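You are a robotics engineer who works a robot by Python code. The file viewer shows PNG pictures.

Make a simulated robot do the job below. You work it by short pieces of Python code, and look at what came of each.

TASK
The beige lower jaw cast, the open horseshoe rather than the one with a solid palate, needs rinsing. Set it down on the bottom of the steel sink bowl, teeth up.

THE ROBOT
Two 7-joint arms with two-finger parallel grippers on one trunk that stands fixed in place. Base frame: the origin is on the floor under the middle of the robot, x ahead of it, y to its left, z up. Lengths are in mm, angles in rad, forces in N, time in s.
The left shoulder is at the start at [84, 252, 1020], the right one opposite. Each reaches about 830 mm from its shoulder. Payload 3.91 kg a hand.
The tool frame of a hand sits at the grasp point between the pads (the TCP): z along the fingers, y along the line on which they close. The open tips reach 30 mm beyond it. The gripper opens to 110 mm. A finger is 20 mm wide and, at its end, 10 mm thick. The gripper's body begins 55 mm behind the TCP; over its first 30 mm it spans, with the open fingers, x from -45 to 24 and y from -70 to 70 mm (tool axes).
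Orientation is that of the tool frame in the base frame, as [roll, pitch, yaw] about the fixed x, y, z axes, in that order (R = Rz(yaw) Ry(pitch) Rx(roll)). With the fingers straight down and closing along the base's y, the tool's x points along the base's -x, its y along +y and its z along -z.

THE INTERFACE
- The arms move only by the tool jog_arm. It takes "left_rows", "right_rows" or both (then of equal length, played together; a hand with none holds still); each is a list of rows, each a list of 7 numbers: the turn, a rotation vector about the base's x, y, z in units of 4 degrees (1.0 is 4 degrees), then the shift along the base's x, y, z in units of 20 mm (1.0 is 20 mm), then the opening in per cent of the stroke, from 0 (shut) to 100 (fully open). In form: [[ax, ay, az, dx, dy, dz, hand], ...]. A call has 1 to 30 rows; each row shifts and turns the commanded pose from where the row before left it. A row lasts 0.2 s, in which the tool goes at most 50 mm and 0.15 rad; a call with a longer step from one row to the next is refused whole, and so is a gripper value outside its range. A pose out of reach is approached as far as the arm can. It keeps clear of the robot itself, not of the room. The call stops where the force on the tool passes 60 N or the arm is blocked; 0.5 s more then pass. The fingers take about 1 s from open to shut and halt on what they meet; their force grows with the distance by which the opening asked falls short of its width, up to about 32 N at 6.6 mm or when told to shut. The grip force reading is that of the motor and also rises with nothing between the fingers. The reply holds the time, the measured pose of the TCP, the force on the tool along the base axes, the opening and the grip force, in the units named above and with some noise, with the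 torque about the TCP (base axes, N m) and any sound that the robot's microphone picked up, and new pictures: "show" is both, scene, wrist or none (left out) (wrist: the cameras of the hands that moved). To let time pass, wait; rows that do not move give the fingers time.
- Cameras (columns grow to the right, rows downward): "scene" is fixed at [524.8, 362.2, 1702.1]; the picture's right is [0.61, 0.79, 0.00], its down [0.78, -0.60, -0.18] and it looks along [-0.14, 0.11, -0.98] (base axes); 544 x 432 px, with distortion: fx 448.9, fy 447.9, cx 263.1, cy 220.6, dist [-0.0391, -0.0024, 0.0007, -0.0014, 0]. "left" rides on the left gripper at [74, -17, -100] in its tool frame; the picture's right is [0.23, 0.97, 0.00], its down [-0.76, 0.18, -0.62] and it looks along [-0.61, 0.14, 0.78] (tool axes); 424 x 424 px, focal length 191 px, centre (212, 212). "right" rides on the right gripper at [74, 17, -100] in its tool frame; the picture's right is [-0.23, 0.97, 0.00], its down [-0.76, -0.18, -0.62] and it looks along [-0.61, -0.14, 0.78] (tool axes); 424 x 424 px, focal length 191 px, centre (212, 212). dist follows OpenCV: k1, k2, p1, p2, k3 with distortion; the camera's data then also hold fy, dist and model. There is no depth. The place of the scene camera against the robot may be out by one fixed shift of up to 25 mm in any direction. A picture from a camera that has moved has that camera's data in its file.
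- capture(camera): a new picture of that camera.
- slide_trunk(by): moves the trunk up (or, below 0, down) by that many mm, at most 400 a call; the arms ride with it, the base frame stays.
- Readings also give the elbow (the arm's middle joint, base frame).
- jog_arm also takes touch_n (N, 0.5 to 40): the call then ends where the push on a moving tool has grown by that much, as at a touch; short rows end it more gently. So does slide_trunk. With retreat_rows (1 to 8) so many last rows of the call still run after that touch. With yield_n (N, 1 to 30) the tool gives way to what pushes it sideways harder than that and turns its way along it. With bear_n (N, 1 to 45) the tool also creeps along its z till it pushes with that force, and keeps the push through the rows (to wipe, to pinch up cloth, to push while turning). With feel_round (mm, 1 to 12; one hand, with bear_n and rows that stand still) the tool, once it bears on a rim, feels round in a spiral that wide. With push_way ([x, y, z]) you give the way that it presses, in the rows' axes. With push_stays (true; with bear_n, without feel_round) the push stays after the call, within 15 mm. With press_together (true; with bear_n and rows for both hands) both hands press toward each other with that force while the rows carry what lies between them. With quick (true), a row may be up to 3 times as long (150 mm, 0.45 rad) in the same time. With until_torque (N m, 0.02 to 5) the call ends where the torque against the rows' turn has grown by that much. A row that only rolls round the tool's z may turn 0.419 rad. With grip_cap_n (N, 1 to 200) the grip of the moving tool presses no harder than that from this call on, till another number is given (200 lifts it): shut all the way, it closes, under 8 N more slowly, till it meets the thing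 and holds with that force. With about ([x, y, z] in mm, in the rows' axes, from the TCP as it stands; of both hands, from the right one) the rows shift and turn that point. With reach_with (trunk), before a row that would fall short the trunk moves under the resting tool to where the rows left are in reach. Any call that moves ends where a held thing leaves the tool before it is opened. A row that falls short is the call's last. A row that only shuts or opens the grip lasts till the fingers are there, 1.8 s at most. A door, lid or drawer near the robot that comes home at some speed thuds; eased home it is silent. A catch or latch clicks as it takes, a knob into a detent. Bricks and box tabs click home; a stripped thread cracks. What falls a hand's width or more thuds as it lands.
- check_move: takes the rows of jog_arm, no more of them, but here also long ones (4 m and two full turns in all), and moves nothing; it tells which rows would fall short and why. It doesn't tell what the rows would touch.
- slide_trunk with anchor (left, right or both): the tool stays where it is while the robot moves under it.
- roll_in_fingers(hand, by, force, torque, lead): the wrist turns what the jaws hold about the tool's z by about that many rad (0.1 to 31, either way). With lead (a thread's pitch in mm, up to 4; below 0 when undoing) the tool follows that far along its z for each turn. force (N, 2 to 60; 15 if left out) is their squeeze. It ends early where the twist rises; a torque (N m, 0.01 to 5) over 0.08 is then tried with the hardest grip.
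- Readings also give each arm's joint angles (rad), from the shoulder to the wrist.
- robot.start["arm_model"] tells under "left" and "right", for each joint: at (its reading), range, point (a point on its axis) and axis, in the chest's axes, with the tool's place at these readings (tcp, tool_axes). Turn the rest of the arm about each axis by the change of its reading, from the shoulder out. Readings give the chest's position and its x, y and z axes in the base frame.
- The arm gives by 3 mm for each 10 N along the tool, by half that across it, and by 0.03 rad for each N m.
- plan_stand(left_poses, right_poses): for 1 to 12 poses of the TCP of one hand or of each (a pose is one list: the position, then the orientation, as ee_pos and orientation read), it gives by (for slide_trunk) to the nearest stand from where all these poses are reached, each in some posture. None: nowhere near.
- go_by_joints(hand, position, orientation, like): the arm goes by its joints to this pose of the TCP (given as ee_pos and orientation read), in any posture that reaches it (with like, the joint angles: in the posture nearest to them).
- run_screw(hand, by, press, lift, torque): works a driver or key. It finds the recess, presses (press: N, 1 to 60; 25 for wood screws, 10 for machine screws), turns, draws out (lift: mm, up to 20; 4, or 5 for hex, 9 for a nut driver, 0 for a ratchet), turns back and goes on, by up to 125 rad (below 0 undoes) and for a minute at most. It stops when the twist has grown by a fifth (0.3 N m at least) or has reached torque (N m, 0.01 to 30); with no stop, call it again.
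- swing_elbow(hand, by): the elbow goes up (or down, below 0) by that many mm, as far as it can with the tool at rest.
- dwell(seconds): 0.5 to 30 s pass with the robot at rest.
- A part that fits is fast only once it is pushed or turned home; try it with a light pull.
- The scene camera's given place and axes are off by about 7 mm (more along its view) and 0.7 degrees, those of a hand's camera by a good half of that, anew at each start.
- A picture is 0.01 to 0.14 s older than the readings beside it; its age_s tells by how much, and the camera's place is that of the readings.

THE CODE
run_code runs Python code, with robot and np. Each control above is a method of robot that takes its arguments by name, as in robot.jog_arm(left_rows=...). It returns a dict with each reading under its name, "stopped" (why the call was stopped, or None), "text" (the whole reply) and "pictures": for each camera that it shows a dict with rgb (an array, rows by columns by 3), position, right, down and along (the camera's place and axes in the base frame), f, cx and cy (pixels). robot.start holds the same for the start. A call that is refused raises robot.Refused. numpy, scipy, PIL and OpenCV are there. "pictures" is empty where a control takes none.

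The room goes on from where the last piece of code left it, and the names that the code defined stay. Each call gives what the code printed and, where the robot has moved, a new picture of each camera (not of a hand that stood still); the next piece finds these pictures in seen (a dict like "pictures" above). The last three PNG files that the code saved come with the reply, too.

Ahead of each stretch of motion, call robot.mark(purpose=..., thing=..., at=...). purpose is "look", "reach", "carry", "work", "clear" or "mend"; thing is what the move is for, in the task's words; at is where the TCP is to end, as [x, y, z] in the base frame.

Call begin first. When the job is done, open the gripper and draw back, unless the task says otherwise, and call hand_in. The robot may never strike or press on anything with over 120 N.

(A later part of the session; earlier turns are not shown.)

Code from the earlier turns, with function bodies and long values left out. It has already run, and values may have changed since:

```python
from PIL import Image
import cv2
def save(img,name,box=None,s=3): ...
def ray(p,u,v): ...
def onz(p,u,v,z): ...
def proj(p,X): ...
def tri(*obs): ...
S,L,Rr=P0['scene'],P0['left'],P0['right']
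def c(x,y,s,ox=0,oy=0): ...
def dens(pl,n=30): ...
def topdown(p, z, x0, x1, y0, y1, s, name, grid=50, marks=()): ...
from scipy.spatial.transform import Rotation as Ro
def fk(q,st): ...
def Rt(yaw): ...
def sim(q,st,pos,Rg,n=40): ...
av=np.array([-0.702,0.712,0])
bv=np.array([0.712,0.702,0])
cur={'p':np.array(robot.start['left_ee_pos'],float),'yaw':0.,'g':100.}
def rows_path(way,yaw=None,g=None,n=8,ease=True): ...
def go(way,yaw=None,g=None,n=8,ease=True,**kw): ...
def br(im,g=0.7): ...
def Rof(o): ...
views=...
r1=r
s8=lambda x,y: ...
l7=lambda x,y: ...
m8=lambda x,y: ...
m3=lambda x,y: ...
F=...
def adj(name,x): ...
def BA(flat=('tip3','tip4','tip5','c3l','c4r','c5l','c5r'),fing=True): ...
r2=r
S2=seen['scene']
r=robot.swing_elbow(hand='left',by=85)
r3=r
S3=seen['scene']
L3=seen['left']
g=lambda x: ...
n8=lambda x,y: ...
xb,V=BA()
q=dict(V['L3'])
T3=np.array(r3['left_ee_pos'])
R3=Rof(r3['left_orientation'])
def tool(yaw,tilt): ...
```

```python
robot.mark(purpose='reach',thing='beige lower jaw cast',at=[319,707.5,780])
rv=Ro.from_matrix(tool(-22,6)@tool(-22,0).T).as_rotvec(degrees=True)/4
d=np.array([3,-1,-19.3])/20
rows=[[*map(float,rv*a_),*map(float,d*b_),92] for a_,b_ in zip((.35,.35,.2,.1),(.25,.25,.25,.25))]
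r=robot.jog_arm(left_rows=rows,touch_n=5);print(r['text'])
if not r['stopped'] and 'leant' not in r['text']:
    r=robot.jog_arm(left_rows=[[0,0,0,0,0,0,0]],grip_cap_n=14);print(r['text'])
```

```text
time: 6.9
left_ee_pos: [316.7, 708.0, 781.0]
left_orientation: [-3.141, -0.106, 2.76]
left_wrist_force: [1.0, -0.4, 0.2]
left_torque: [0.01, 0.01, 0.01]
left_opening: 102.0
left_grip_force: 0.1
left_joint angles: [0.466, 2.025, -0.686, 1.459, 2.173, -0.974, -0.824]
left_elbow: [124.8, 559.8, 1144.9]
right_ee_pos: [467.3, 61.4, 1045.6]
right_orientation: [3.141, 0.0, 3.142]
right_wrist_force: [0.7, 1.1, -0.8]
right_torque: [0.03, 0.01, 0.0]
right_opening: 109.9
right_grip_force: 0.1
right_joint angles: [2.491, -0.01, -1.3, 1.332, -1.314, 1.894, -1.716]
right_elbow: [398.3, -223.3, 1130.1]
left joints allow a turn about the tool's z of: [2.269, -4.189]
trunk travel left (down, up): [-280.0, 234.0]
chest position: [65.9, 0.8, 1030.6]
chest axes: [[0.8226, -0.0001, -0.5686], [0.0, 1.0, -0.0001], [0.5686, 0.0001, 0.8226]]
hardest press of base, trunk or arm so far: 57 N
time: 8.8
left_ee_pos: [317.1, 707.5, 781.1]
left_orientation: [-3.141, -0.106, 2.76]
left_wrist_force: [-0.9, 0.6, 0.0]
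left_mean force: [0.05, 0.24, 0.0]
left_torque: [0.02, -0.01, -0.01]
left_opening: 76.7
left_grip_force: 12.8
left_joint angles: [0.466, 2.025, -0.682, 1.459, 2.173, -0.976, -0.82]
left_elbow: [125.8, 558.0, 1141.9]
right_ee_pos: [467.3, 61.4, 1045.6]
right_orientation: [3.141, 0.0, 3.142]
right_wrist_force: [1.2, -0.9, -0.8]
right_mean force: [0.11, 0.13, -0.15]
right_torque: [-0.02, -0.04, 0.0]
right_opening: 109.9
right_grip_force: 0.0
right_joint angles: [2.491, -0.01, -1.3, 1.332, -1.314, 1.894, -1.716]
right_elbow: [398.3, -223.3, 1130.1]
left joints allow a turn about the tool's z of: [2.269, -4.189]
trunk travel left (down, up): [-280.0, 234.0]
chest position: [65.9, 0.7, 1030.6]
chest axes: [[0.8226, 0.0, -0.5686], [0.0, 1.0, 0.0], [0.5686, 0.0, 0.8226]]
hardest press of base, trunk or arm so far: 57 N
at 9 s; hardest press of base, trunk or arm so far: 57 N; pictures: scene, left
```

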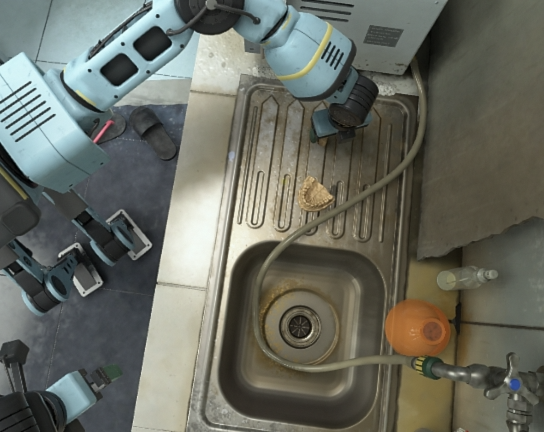

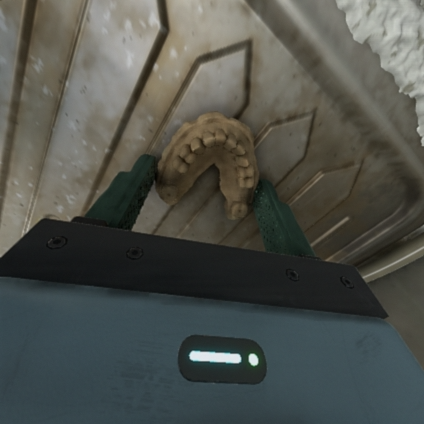

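```python
r4=r;L4=seen['left'];S4=seen['scene']
tgt=np.array([612,490,655.])
for yaw in (-22,0,20):
    qq=r4['left_joint angles'];print('yaw',yaw)
    for pos,yw in [((325,700,860),-22),((600,495,860),yaw),(tgt,yaw)]:
        qq=sim(qq,r4,pos,tool(yw,6));p,R,P,A=fk(qq,r4);print(p.round(),qq.round(2),P[3:6].round().tolist())
q=dict(V['S']);q['rgb']=S4['rgb']
def foot(yaw):
    Rg=tool(yaw,6);return [tgt+Rg@[x,y,-85] for x in(-45,-20,0,24) for y in(-70,70)]+[tgt+Rg@[x,y,-100] for x,y in((95,-40),(95,5),(-75,-20),(-75,20))]
topdown(q,748,400,850,220,670,2.2,'a.png',50,marks=foot(10))
Rg=tool(10,6)
topdown(q,617,400,850,220,670,2.2,'b.png',50,marks=[tgt+Rg@[x,y,30] for x,y in((0,38),(0,-38),(47,0),(-22,27),(-18,-27),(30,28),(30,-28),(0,58),(0,-58))])
save(br(L4['rgb']),'c.png',(130,90,290,240),6)
```

```text
yaw -22
[325. 700. 860.] [ 0.56  2.16 -0.68  1.49  2.25 -1.11 -0.85] [[113.0, 540.0, 1187.0], [186.0, 605.0, 1155.0], [343.0, 693.0, 1049.0]]
[600. 495. 860.] [-0.38  2.56  0.21  1.03  2.54 -1.24 -0.51] [[333.0, 431.0, 1151.0], [430.0, 460.0, 1134.0], [618.0, 488.0, 1049.0]]
[607. 500. 655.] [-0.94  2.57  0.45  0.73  2.5  -1.05 -0.53] [[369.0, 423.0, 1000.0], [459.0, 459.0, 964.0], [626.0, 493.0, 844.0]]
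yaw 0
[325. 700. 860.] [ 0.56  2.16 -0.68  1.49  2.25 -1.11 -0.85] [[113.0, 540.0, 1187.0], [186.0, 605.0, 1155.0], [343.0, 693.0, 1049.0]]
[598. 499. 859.] [-0.39  2.57  0.17  1.    2.63 -1.26 -0.18] [[335.0, 430.0, 1148.0], [431.0, 463.0, 1133.0], [618.0, 500.0, 1048.0]]
[606. 502. 655.] [-0.96  2.57  0.44  0.68  2.57 -1.08 -0.21] [[369.0, 423.0, 995.0], [458.0, 461.0, 961.0], [626.0, 503.0, 844.0]]
yaw 20
[325. 700. 860.] [ 0.56  2.16 -0.68  1.49  2.25 -1.11 -0.85] [[113.0, 540.0, 1187.0], [186.0, 605.0, 1155.0], [343.0, 693.0, 1049.0]]
[596. 502. 857.] [-0.39  2.57  0.13  0.99  2.71 -1.25  0.12] [[334.0, 431.0, 1148.0], [429.0, 467.0, 1132.0], [615.0, 511.0, 1046.0]]
[606. 503. 655.] [-0.96  2.57  0.42  0.66  2.64 -1.09  0.1 ] [[368.0, 424.0, 993.0], [457.0, 464.0, 960.0], [624.0, 510.0, 844.0]]
at 9 s; hardest press of base, trunk or arm so far: 57 N; pictures: a.png, b.png, c.png
```

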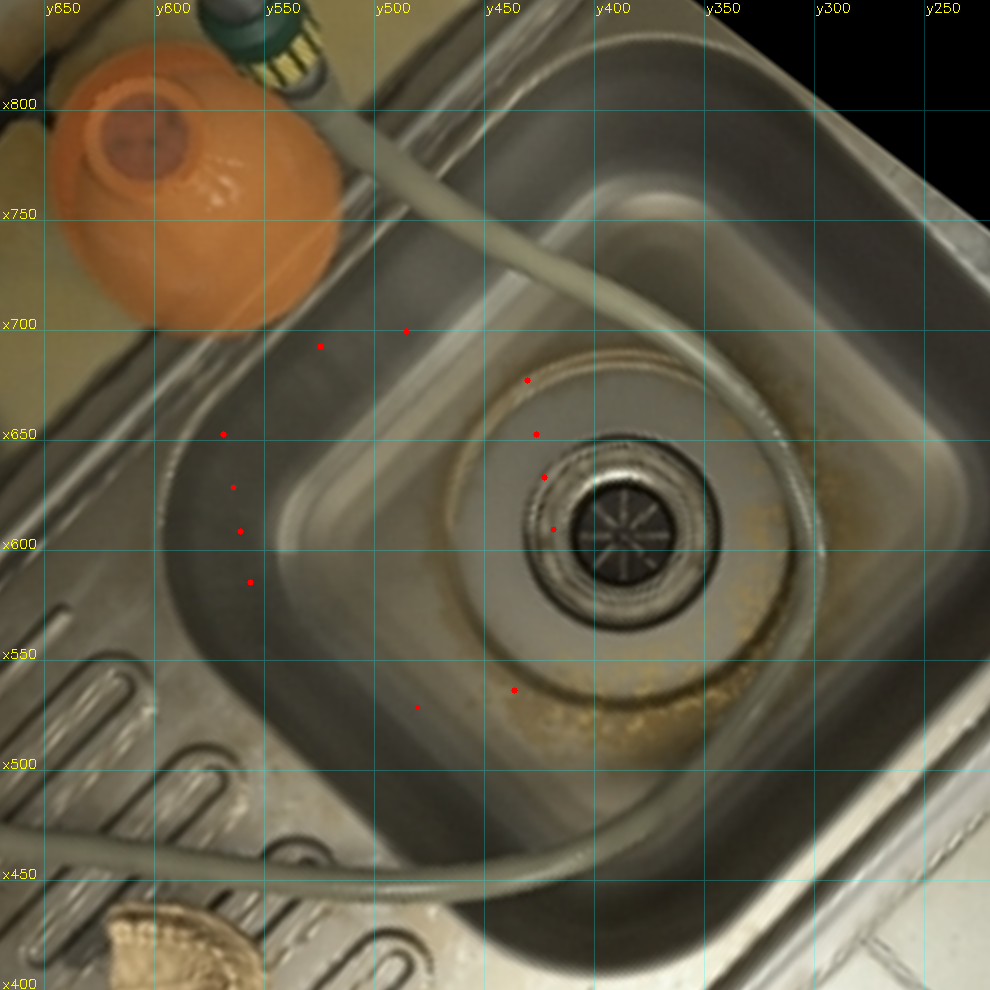

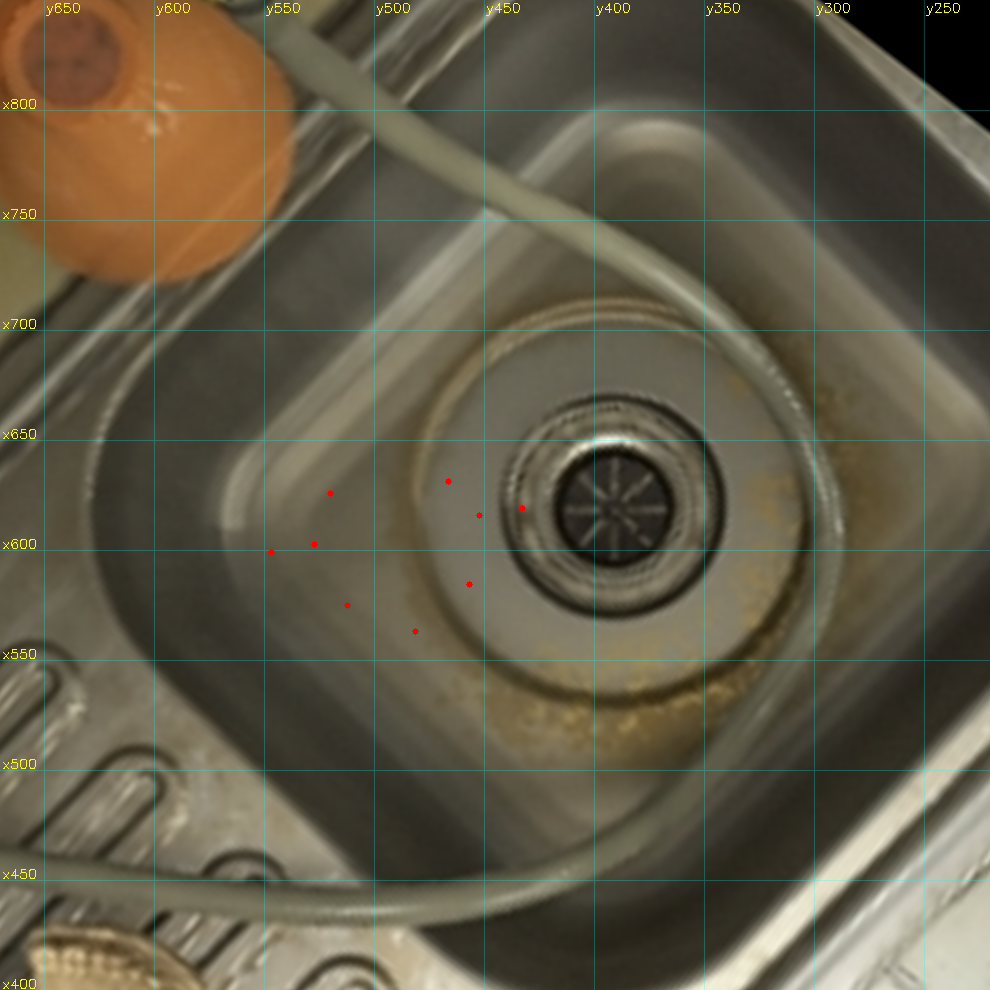

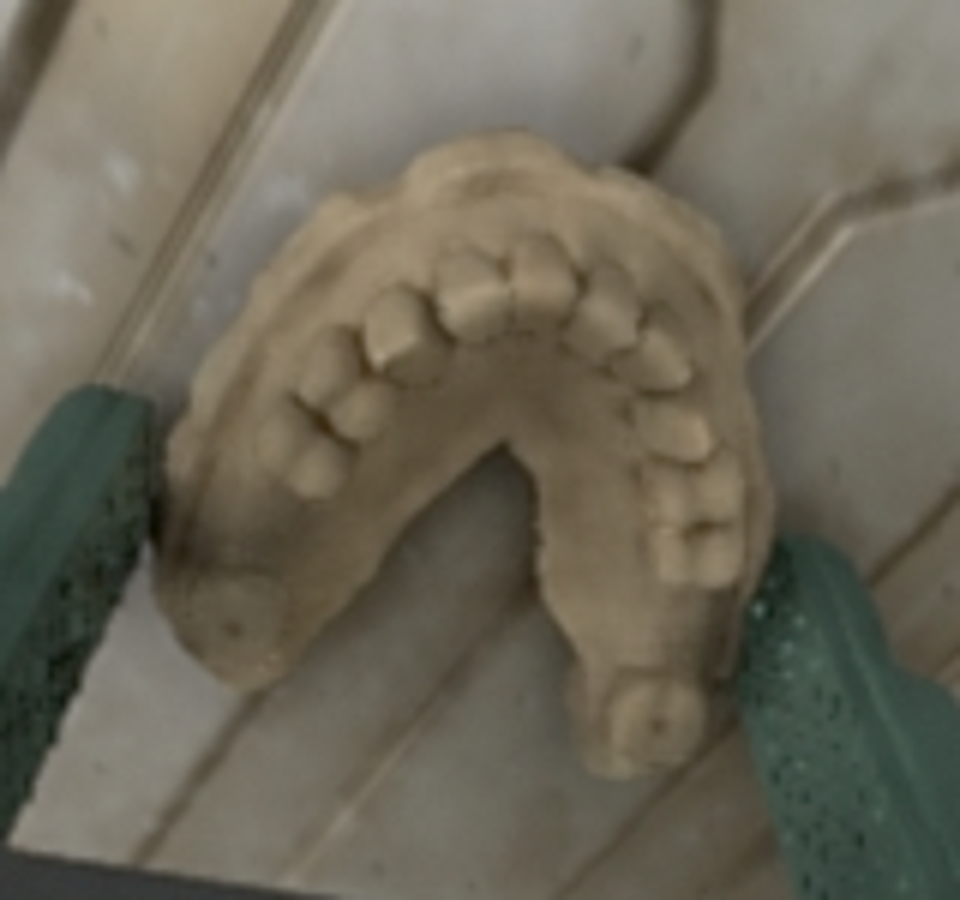

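```python
cur.update(p=np.array([318.,708,781]),yaw=-22.,g=0.)
rows,new=rows_path([(326,700,845),(400,645,872),(560,520,862),(608,484,815)],yaw=30,n=16)
ck=robot.check_move(left_rows=rows+[[0,0,0,0,0,-8.5,0]])['text'];print(ck)
if ck.startswith('every row is in reach'):
    robot.mark(purpose='carry',thing='beige lower jaw cast',at=[608,484,652])
    r=go([(326,700,845),(400,645,872),(560,520,862),(608,484,815)],yaw=30,n=16)
```

```text
every row is in reach
time: 12.5
left_ee_pos: [610.1, 483.4, 814.3]
left_orientation: [3.139, -0.106, -2.614]
left_wrist_force: [-0.3, -0.4, -1.7]
left_torque: [0.0, 0.0, 0.0]
left_opening: 76.7
left_grip_force: 12.3
left_joint angles: [-0.59, 2.402, 0.632, 0.972, 2.267, -1.311, 0.492]
left_elbow: [332.7, 461.4, 1091.5]
right_ee_pos: [467.4, 61.3, 1045.4]
right_orientation: [3.141, 0.0, 3.142]
right_wrist_force: [0.3, 0.0, 0.4]
right_torque: [-0.01, 0.01, -0.04]
right_opening: 109.9
right_grip_force: 0.1
right_joint angles: [2.491, -0.009, -1.3, 1.332, -1.314, 1.894, -1.714]
right_elbow: [398.3, -223.3, 1130.1]
left joints allow a turn about the tool's z of: [3.491, -2.618]
trunk travel left (down, up): [-280.0, 234.0]
chest position: [65.9, 0.7, 1030.6]
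chest axes: [[0.8225, 0.0, -0.5687], [0.0, 1.0, 0.0], [0.5687, 0.0, 0.8225]]
hardest press of base, trunk or arm so far: 57 N
at 12 s; hardest press of base, trunk or arm so far: 57 N; pictures: scene, left
```

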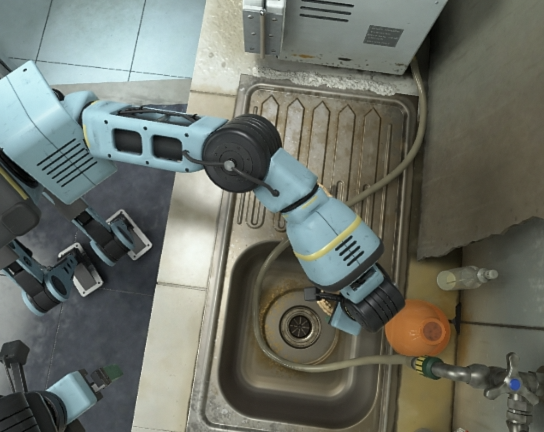

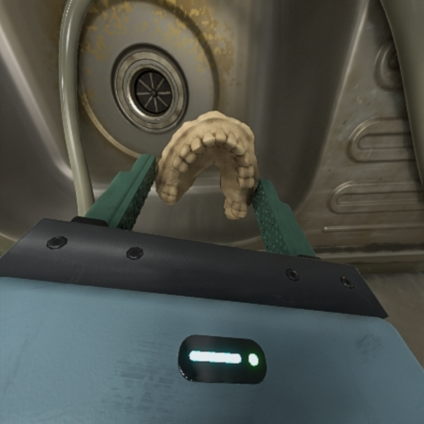

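```python
r5=r;L5=seen['left'];S5=seen['scene']
views['L5']=(L5,'l',Rof(r5['left_orientation']))
F['drain']['L5']=(154,92.5)
xb,V=BA()
q=dict(V['L5']);q['rgb']=br(q['rgb'])
tgt=np.array([610,483.4,652.]);Rg=tool(30,6)
mk=[tgt+Rg@[x,y,30] for x,y in((0,38),(0,-38),(47,0),(-22,27),(-18,-27),(30,28),(30,-28),(0,56),(0,-56))]
topdown(q,620,480,760,280,600,3,'a.png',50,marks=mk)
topdown(V['S'],620,480,760,280,600,3,'b.png',50,marks=mk)
save(br(L5['rgb']),'c.png',(0,0,424,280),3)
qq=sim(r5['left_joint angles'],r5,tgt,Rg);p,R,P,A=fk(qq,r5);print(p.round(),qq.round(2),P[3:6].round().tolist())
print(robot.check_move(left_rows=[[0,0,0,0,0,-8.8,0]])['text'])
```

```text
28.012472115763433 [-4.867, -7.782, 14.426, 0.004, 0.003, 0.005, -0.593, 2.651, -1.474, -0.008, -0.004, -0.002, 3.965, -0.888, -0.594, 0.001, 0.003, 0.0] 2.530114811511463
molarA [311.8 682.7 772.6] [1.  0.8 1.8] [0.3, 1.1, 0.1, 0.3]
molarB [333.  729.6 773.1] [1.  0.8 1.9] [0.2, 0.5, 0.5, 0.2]
tip3 [237.9 746.8 746.6] [1.  1.  2.2] [0.5, 0.6, 0.5]
tip4 [279.6 788.8 746.7] [1.  1.1 2.1] [0.3, 0.6, 0.4]
tip5 [321.3 830.9 746.7] [1.2 1.3 2.1] [0.5, 0.4, 0.3]
c3l [241.6 715.9 746.9] [1.  0.9 2.1] [0.7, 0.7, 0.7]
c4r [310.7 785.4 746.8] [1.1 1.1 2.1] [0.5, 0.6, 0.5]
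c5l [325.2 799.7 746.5] [1.1 1.1 2.1] [0.4, 0.3, 0.5]
c5r [350.5 827.9 746.6] [1.2 1.2 2.1] [0.1, 0.7, 0.6]
g4 [412.  655.7 747.6] [1.1 0.9 2.1] [0.4, 0.3, 0.0]
drain [615.2 392.7 610.8] [1.4 1.2 3.7] [0.8, 1.0, 0.7, 0.4]
tile [347.4 201.5 748.8] [1.4 2.4 3.9] [0.4, 0.2]
tile2 [422.5 277.5 751.2] [1.4 1.4 2.9] [0.8, 0.7, 0.6]
g1 [284.9 529.5 746.6] [1.  1.  1.8] [0.3, 0.1, 0.1]
g2 [327.1 571.4 746.5] [1.2 1.9 3.9] [0.2, 0.1]
notch [301.  716.6 758.4] [1.1 0.8 2.5] [0.1, 0.1, 0.2]
[610. 483. 652.] [-1.01  2.51  0.71  0.7   2.35 -1.12  0.37] [[361.0, 434.0, 985.0], [451.0, 469.0, 951.0], [627.0, 493.0, 841.0]]
every row is in reach
at 12 s; hardest press of base, trunk or arm so far: 57 N; pictures: scene, a.png, b.png, c.png
```

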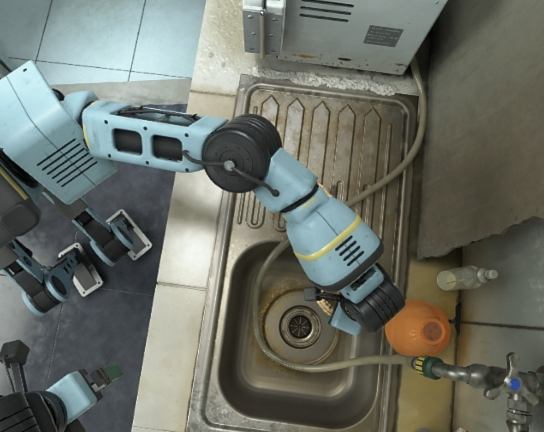

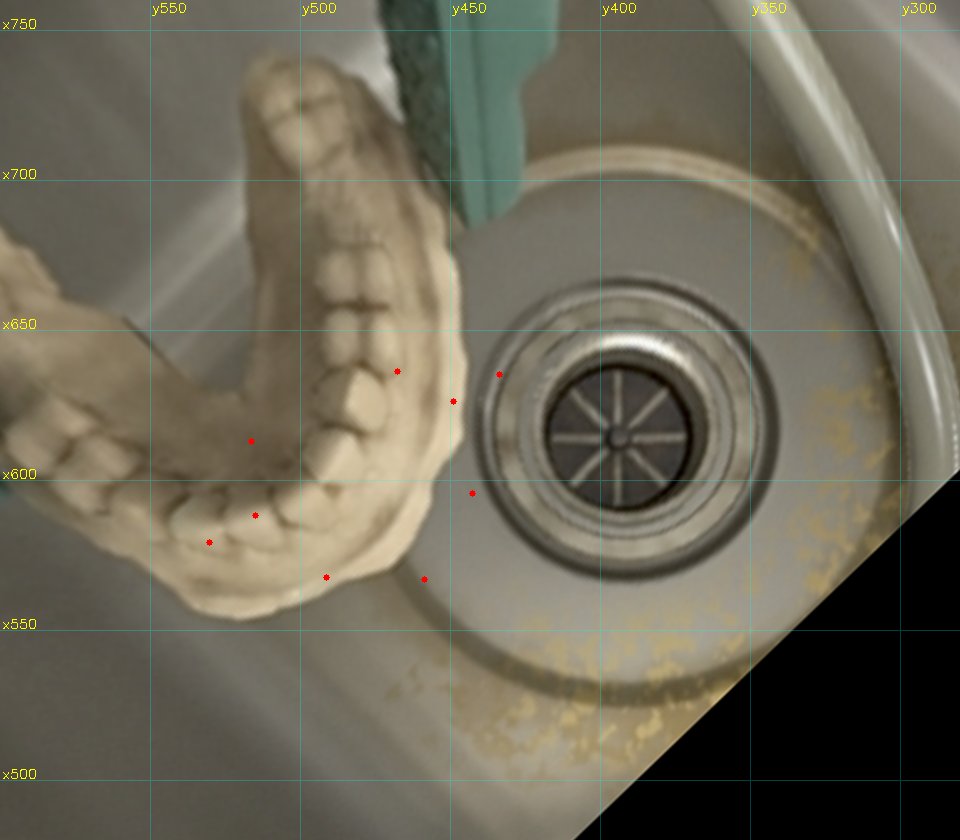

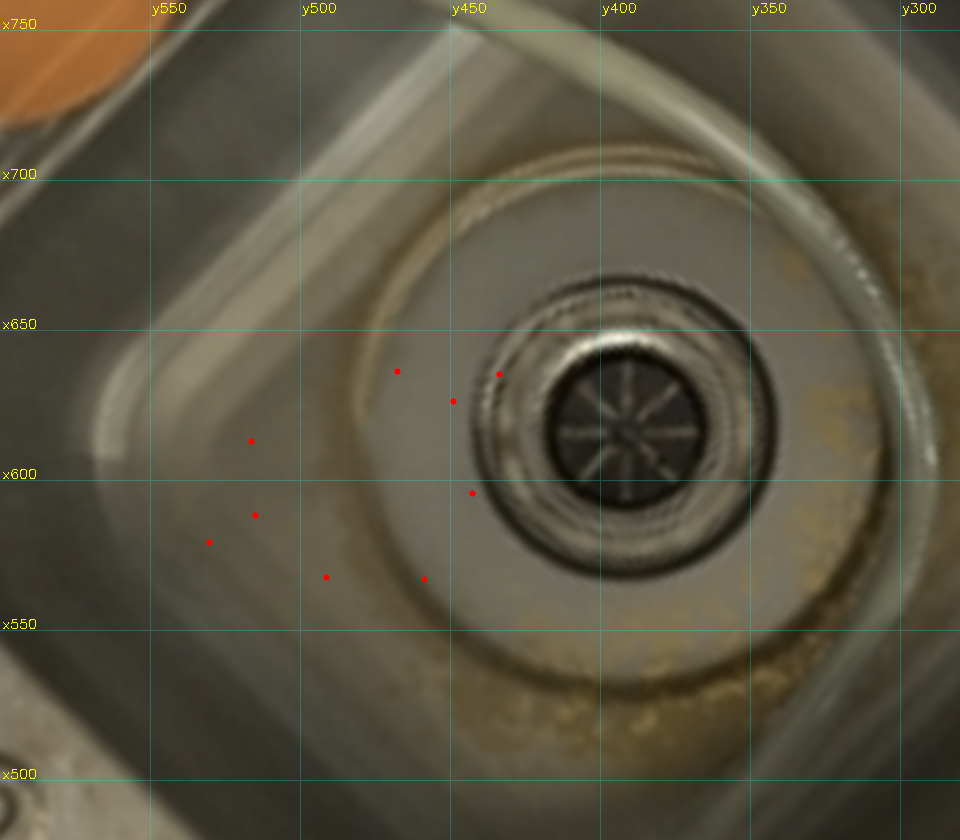

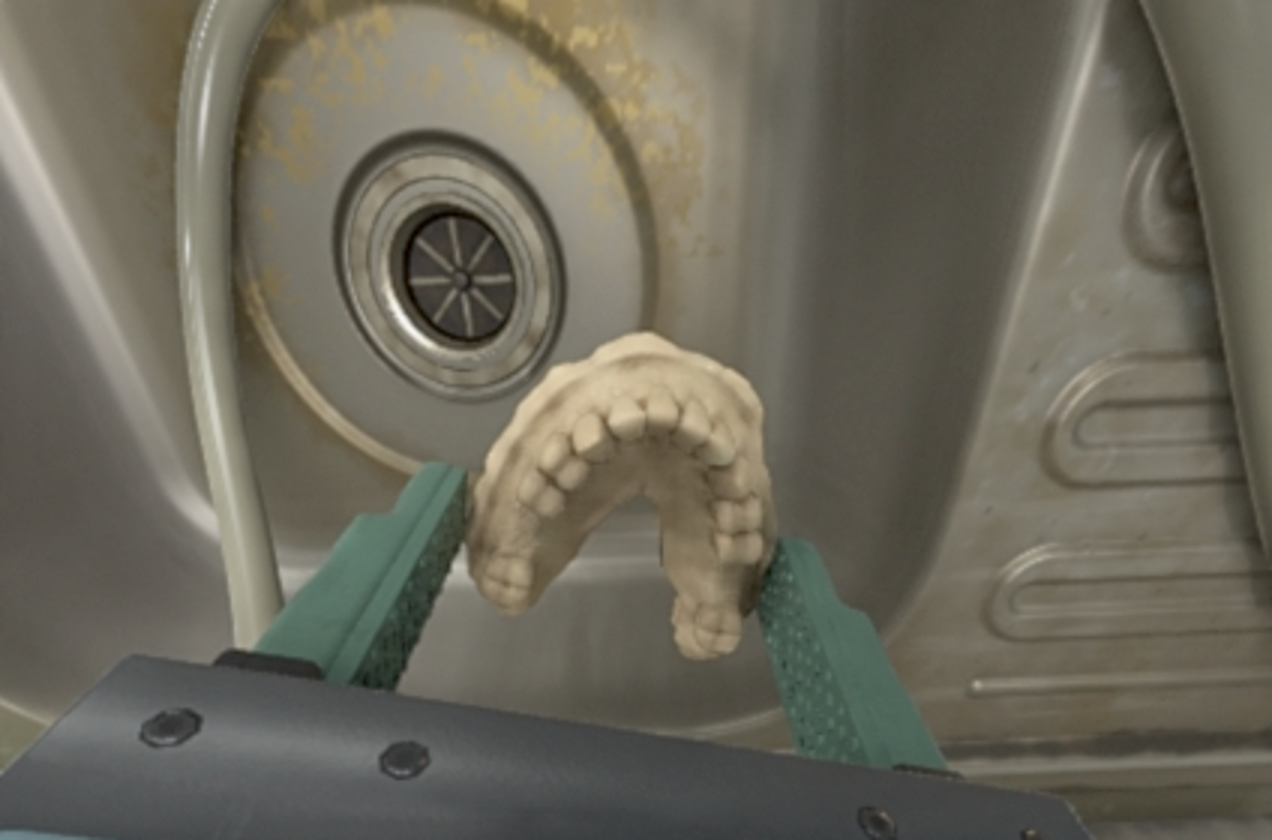

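```python
robot.mark(purpose='carry',thing='beige lower jaw cast',at=[620,495,658])
r=go([(619,495,684)],n=7,show='both')
L6=r['pictures']['left']
if not r['stopped'] and 'leant' not in r['text'] and np.linalg.norm(r['left_wrist_force'])<4:
    r=go([(619,495,648)],n=12,ease=False,touch_n=2.5)
```

```text
time: 14.2
left_ee_pos: [620.6, 495.1, 683.1]
left_orientation: [3.14, -0.106, -2.614]
left_wrist_force: [0.2, 0.5, -0.8]
left_torque: [0.01, -0.01, 0.0]
left_opening: 76.7
left_grip_force: 12.5
left_joint angles: [-0.972, 2.501, 0.724, 0.654, 2.342, -1.189, 0.339]
left_elbow: [362.2, 434.6, 997.8]
right_ee_pos: [467.4, 61.5, 1045.5]
right_orientation: [3.141, 0.0, 3.142]
right_wrist_force: [0.4, -1.1, -0.1]
right_torque: [0.02, 0.0, -0.02]
right_opening: 109.9
right_grip_force: 0.0
right_joint angles: [2.491, -0.01, -1.3, 1.332, -1.314, 1.894, -1.714]
right_elbow: [398.3, -223.3, 1130.1]
left joints allow a turn about the tool's z of: [3.316, -2.618]
trunk travel left (down, up): [-280.0, 234.0]
chest position: [66.0, 0.8, 1030.6]
chest axes: [[0.8225, 0.0, -0.5687], [0.0, 1.0, -0.0001], [0.5687, 0.0001, 0.8225]]
hardest press of base, trunk or arm so far: 57 N
time: 16.8
left_ee_pos: [620.6, 494.5, 656.7]
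left_orientation: [3.14, -0.105, -2.614]
left_wrist_force: [0.1, -0.1, 0.7]
left_torque: [-0.03, -0.01, -0.01]
left_opening: 76.7
left_grip_force: 12.9
left_joint angles: [-1.063, 2.541, 0.756, 0.545, 2.365, -1.187, 0.297]
left_elbow: [366.5, 422.7, 973.1]
right_ee_pos: [467.1, 61.3, 1045.6]
right_orientation: [3.141, 0.0, 3.142]
right_wrist_force: [0.0, -0.1, -0.2]
right_torque: [-0.02, 0.02, 0.01]
right_opening: 109.9
right_grip_force: 0.1
right_joint angles: [2.491, -0.01, -1.3, 1.332, -1.314, 1.894, -1.716]
right_elbow: [398.3, -223.3, 1130.1]
left joints allow a turn about the tool's z of: [3.316, -2.618]
trunk travel left (down, up): [-280.0, 234.0]
chest position: [65.7, 0.6, 1030.6]
chest axes: [[0.8227, 0.0, -0.5685], [0.0, 1.0, 0.0001], [0.5685, -0.0001, 0.8227]]
hardest press of base, trunk or arm so far: 57 N
stopped in row 11 (left hand): the force on the tool changed by as much as was asked; the commanded pose now lies on the row's line, as far along as the tool got
at 17 s; hardest press of base, trunk or arm so far: 57 N; pictures: scene, left
```

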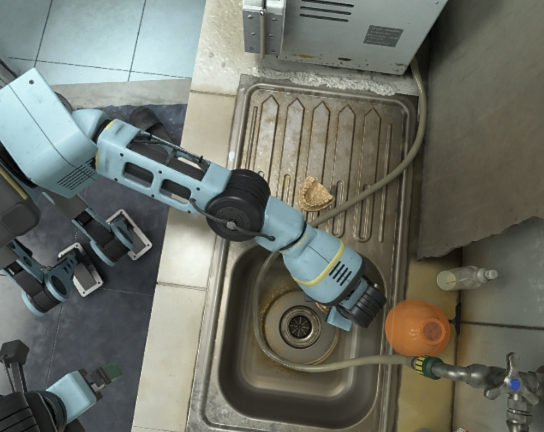

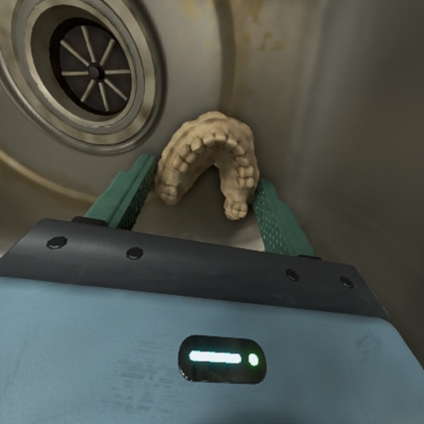

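```python
r7=r;L7=seen['left']
robot.mark(purpose='clear',thing='beige lower jaw cast',at=[560,480,880])
r=robot.jog_arm(left_rows=[[0,0,0,0,0,0,83]],show='wrist');print(r['text'])
L8=r['pictures']['left'];cur['g']=83.
save(br(L8['rgb']),'a.png',(100,60,320,260),4)
if not r['stopped'] and r['left_opening']>87:
    r=go([(620,494.5,715),(606,490,810),(560,480,880)],n=9)
```

```text
time: 17.4
left_ee_pos: [620.6, 494.6, 656.7]
left_orientation: [3.14, -0.105, -2.614]
left_wrist_force: [-0.3, -0.1, 0.0]
left_mean force: [-0.1, 0.26, 0.12]
left_torque: [-0.01, -0.01, -0.01]
left_opening: 91.8
left_grip_force: 0.0
left_joint angles: [-1.063, 2.539, 0.756, 0.546, 2.365, -1.187, 0.297]
left_elbow: [365.2, 421.9, 972.1]
right_ee_pos: [467.3, 61.4, 1045.6]
right_orientation: [3.141, 0.0, 3.142]
right_wrist_force: [0.2, 0.2, 0.2]
right_mean force: [-0.14, 0.17, -0.19]
right_torque: [-0.01, 0.02, 0.0]
right_opening: 109.9
right_grip_force: 0.1
right_joint angles: [2.491, -0.01, -1.3, 1.332, -1.314, 1.894, -1.716]
right_elbow: [398.3, -223.3, 1130.1]
left joints allow a turn about the tool's z of: [3.316, -2.618]
trunk travel left (down, up): [-280.0, 234.0]
chest position: [65.9, 0.7, 1030.6]
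chest axes: [[0.8226, 0.0, -0.5686], [0.0, 1.0, 0.0], [0.5686, 0.0, 0.8226]]
hardest press of base, trunk or arm so far: 57 N
time: 19.6
left_ee_pos: [559.2, 481.6, 881.3]
left_orientation: [-3.14, -0.102, -2.614]
left_wrist_force: [-0.4, -0.7, 0.2]
left_torque: [-0.01, -0.01, 0.01]
left_opening: 91.8
left_grip_force: 0.1
left_joint angles: [-0.314, 2.241, 0.611, 1.281, 2.14, -1.395, 0.637]
left_elbow: [276.2, 501.5, 1133.7]
right_ee_pos: [467.2, 61.4, 1045.6]
right_orientation: [3.141, 0.0, 3.142]
right_wrist_force: [0.3, -0.8, -0.4]
right_torque: [-0.03, -0.01, 0.01]
right_opening: 109.9
right_grip_force: 0.0
right_joint angles: [2.491, -0.01, -1.3, 1.332, -1.314, 1.894, -1.716]
right_elbow: [398.3, -223.3, 1130.1]
left joints allow a turn about the tool's z of: [3.665, -2.618]
trunk travel left (down, up): [-280.0, 234.0]
chest position: [65.8, 0.7, 1030.6]
chest axes: [[0.8226, 0.0, -0.5686], [0.0, 1.0, -0.0001], [0.5686, 0.0, 0.8226]]
hardest press of base, trunk or arm so far: 57 N
at 20 s; hardest press of base, trunk or arm so far: 57 N; pictures: scene, left, a.png
```

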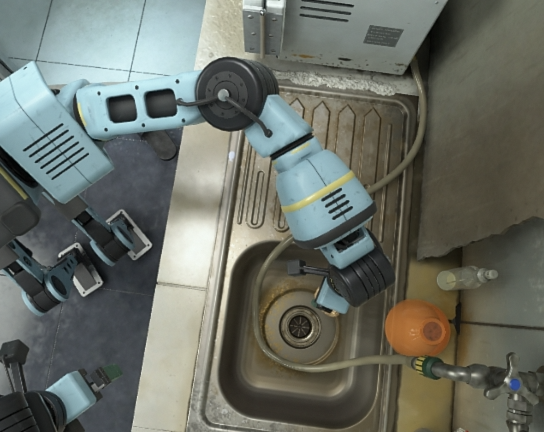

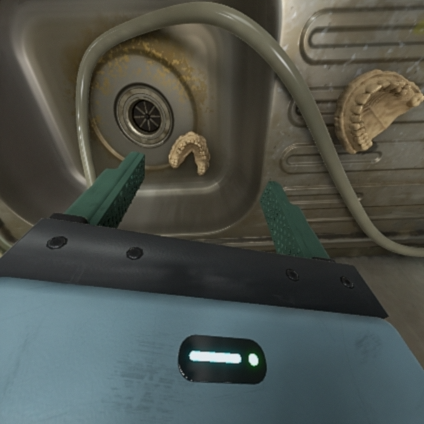

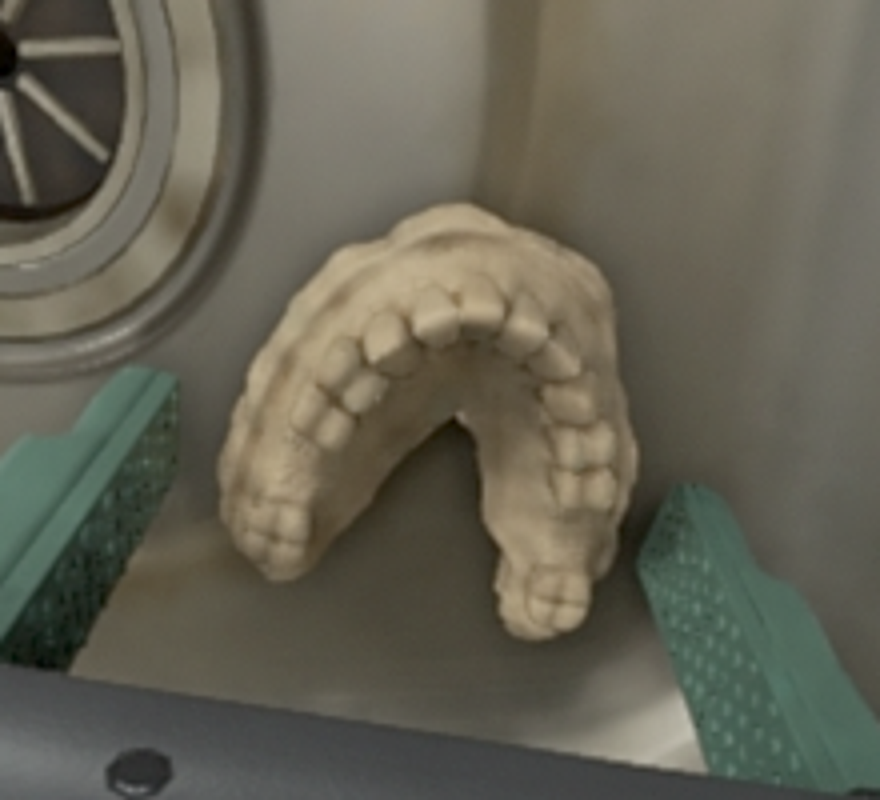

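```python
save(br(seen['left']['rgb']),'a.png',(90,60,270,220),5)
Image.fromarray(np.hstack([cv2.resize(x['rgb'][:,220:544],None,fx=2,fy=2,interpolation=cv2.INTER_CUBIC) for x in (S,seen['scene'])])).save('b.png')
print(cv2.phaseCorrelate(g(S),g(seen['scene'])))
views['L8']=(L8,'l',Rof(r7['left_orientation']));views['L9']=(seen['left'],'l',Rof(r['left_orientation']))
for uv in ((277,537),(557,600)):
    X=onz(adj('L8',xb),*c(*uv,4,100,60),648);print(X.round(1),(proj(adj('L9',xb),X)+.5-[90,60])*5)
```

```text
((0.10414435276757317, -0.0014053243224374512), 0.9676333941519261)
[635.8 475.1 648. ] [423.49918697 512.08289202]
[611.9 520.5 648. ] [561.02983415 547.22185876]
at 20 s; hardest press of base, trunk or arm so far: 57 N; pictures: a.png, b.png
```

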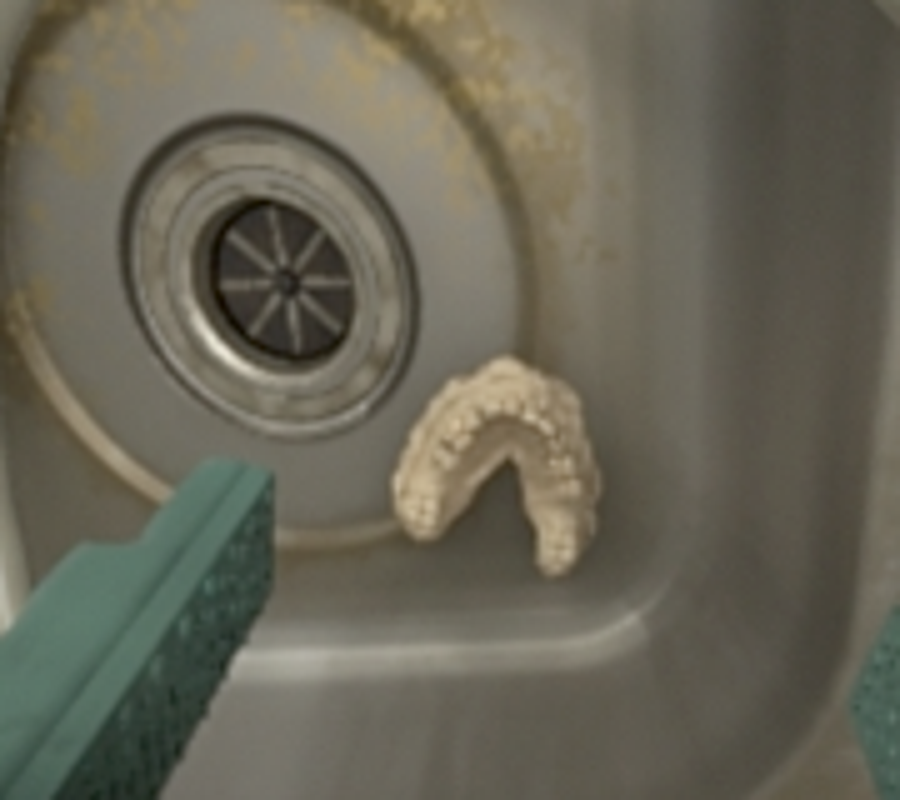

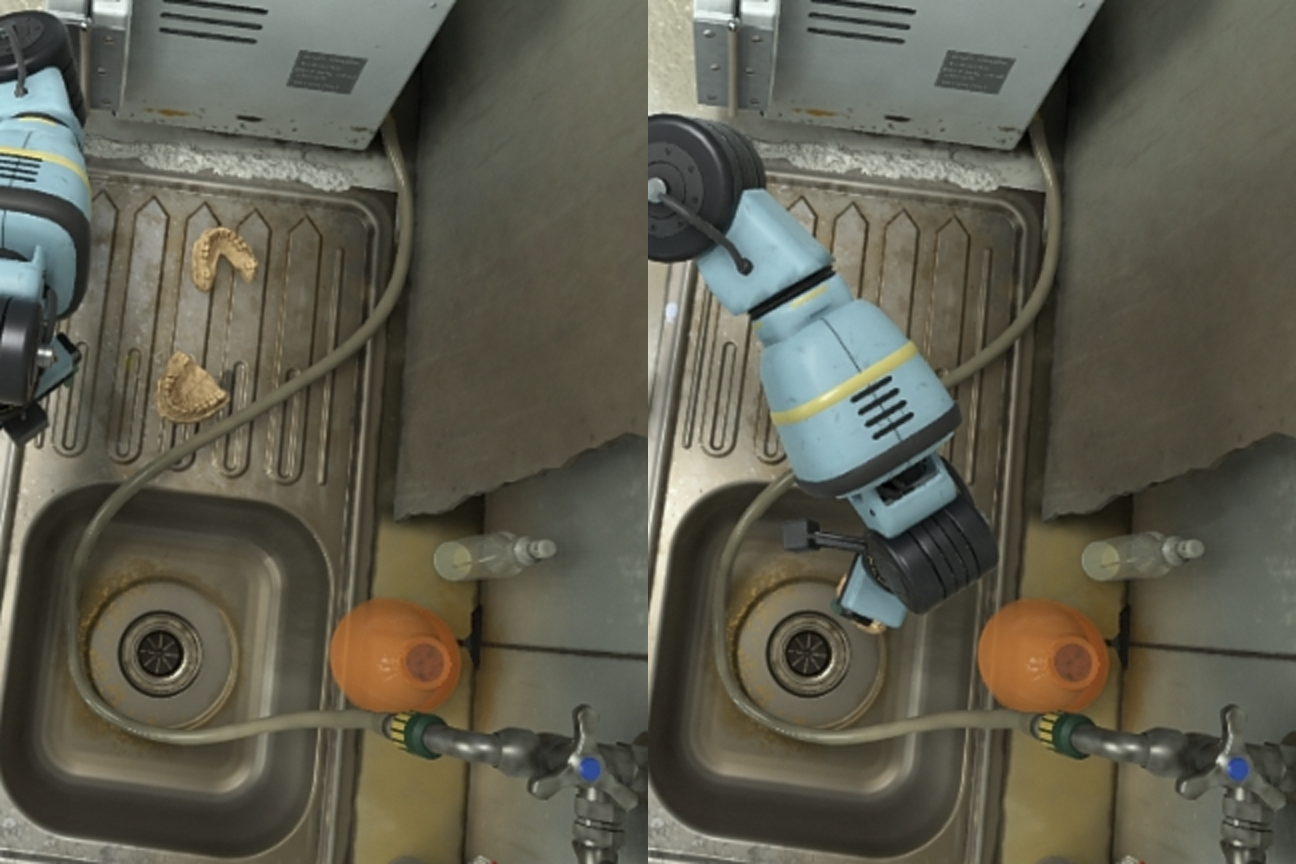

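Request:
hand_in()

```text
Handed in.
```

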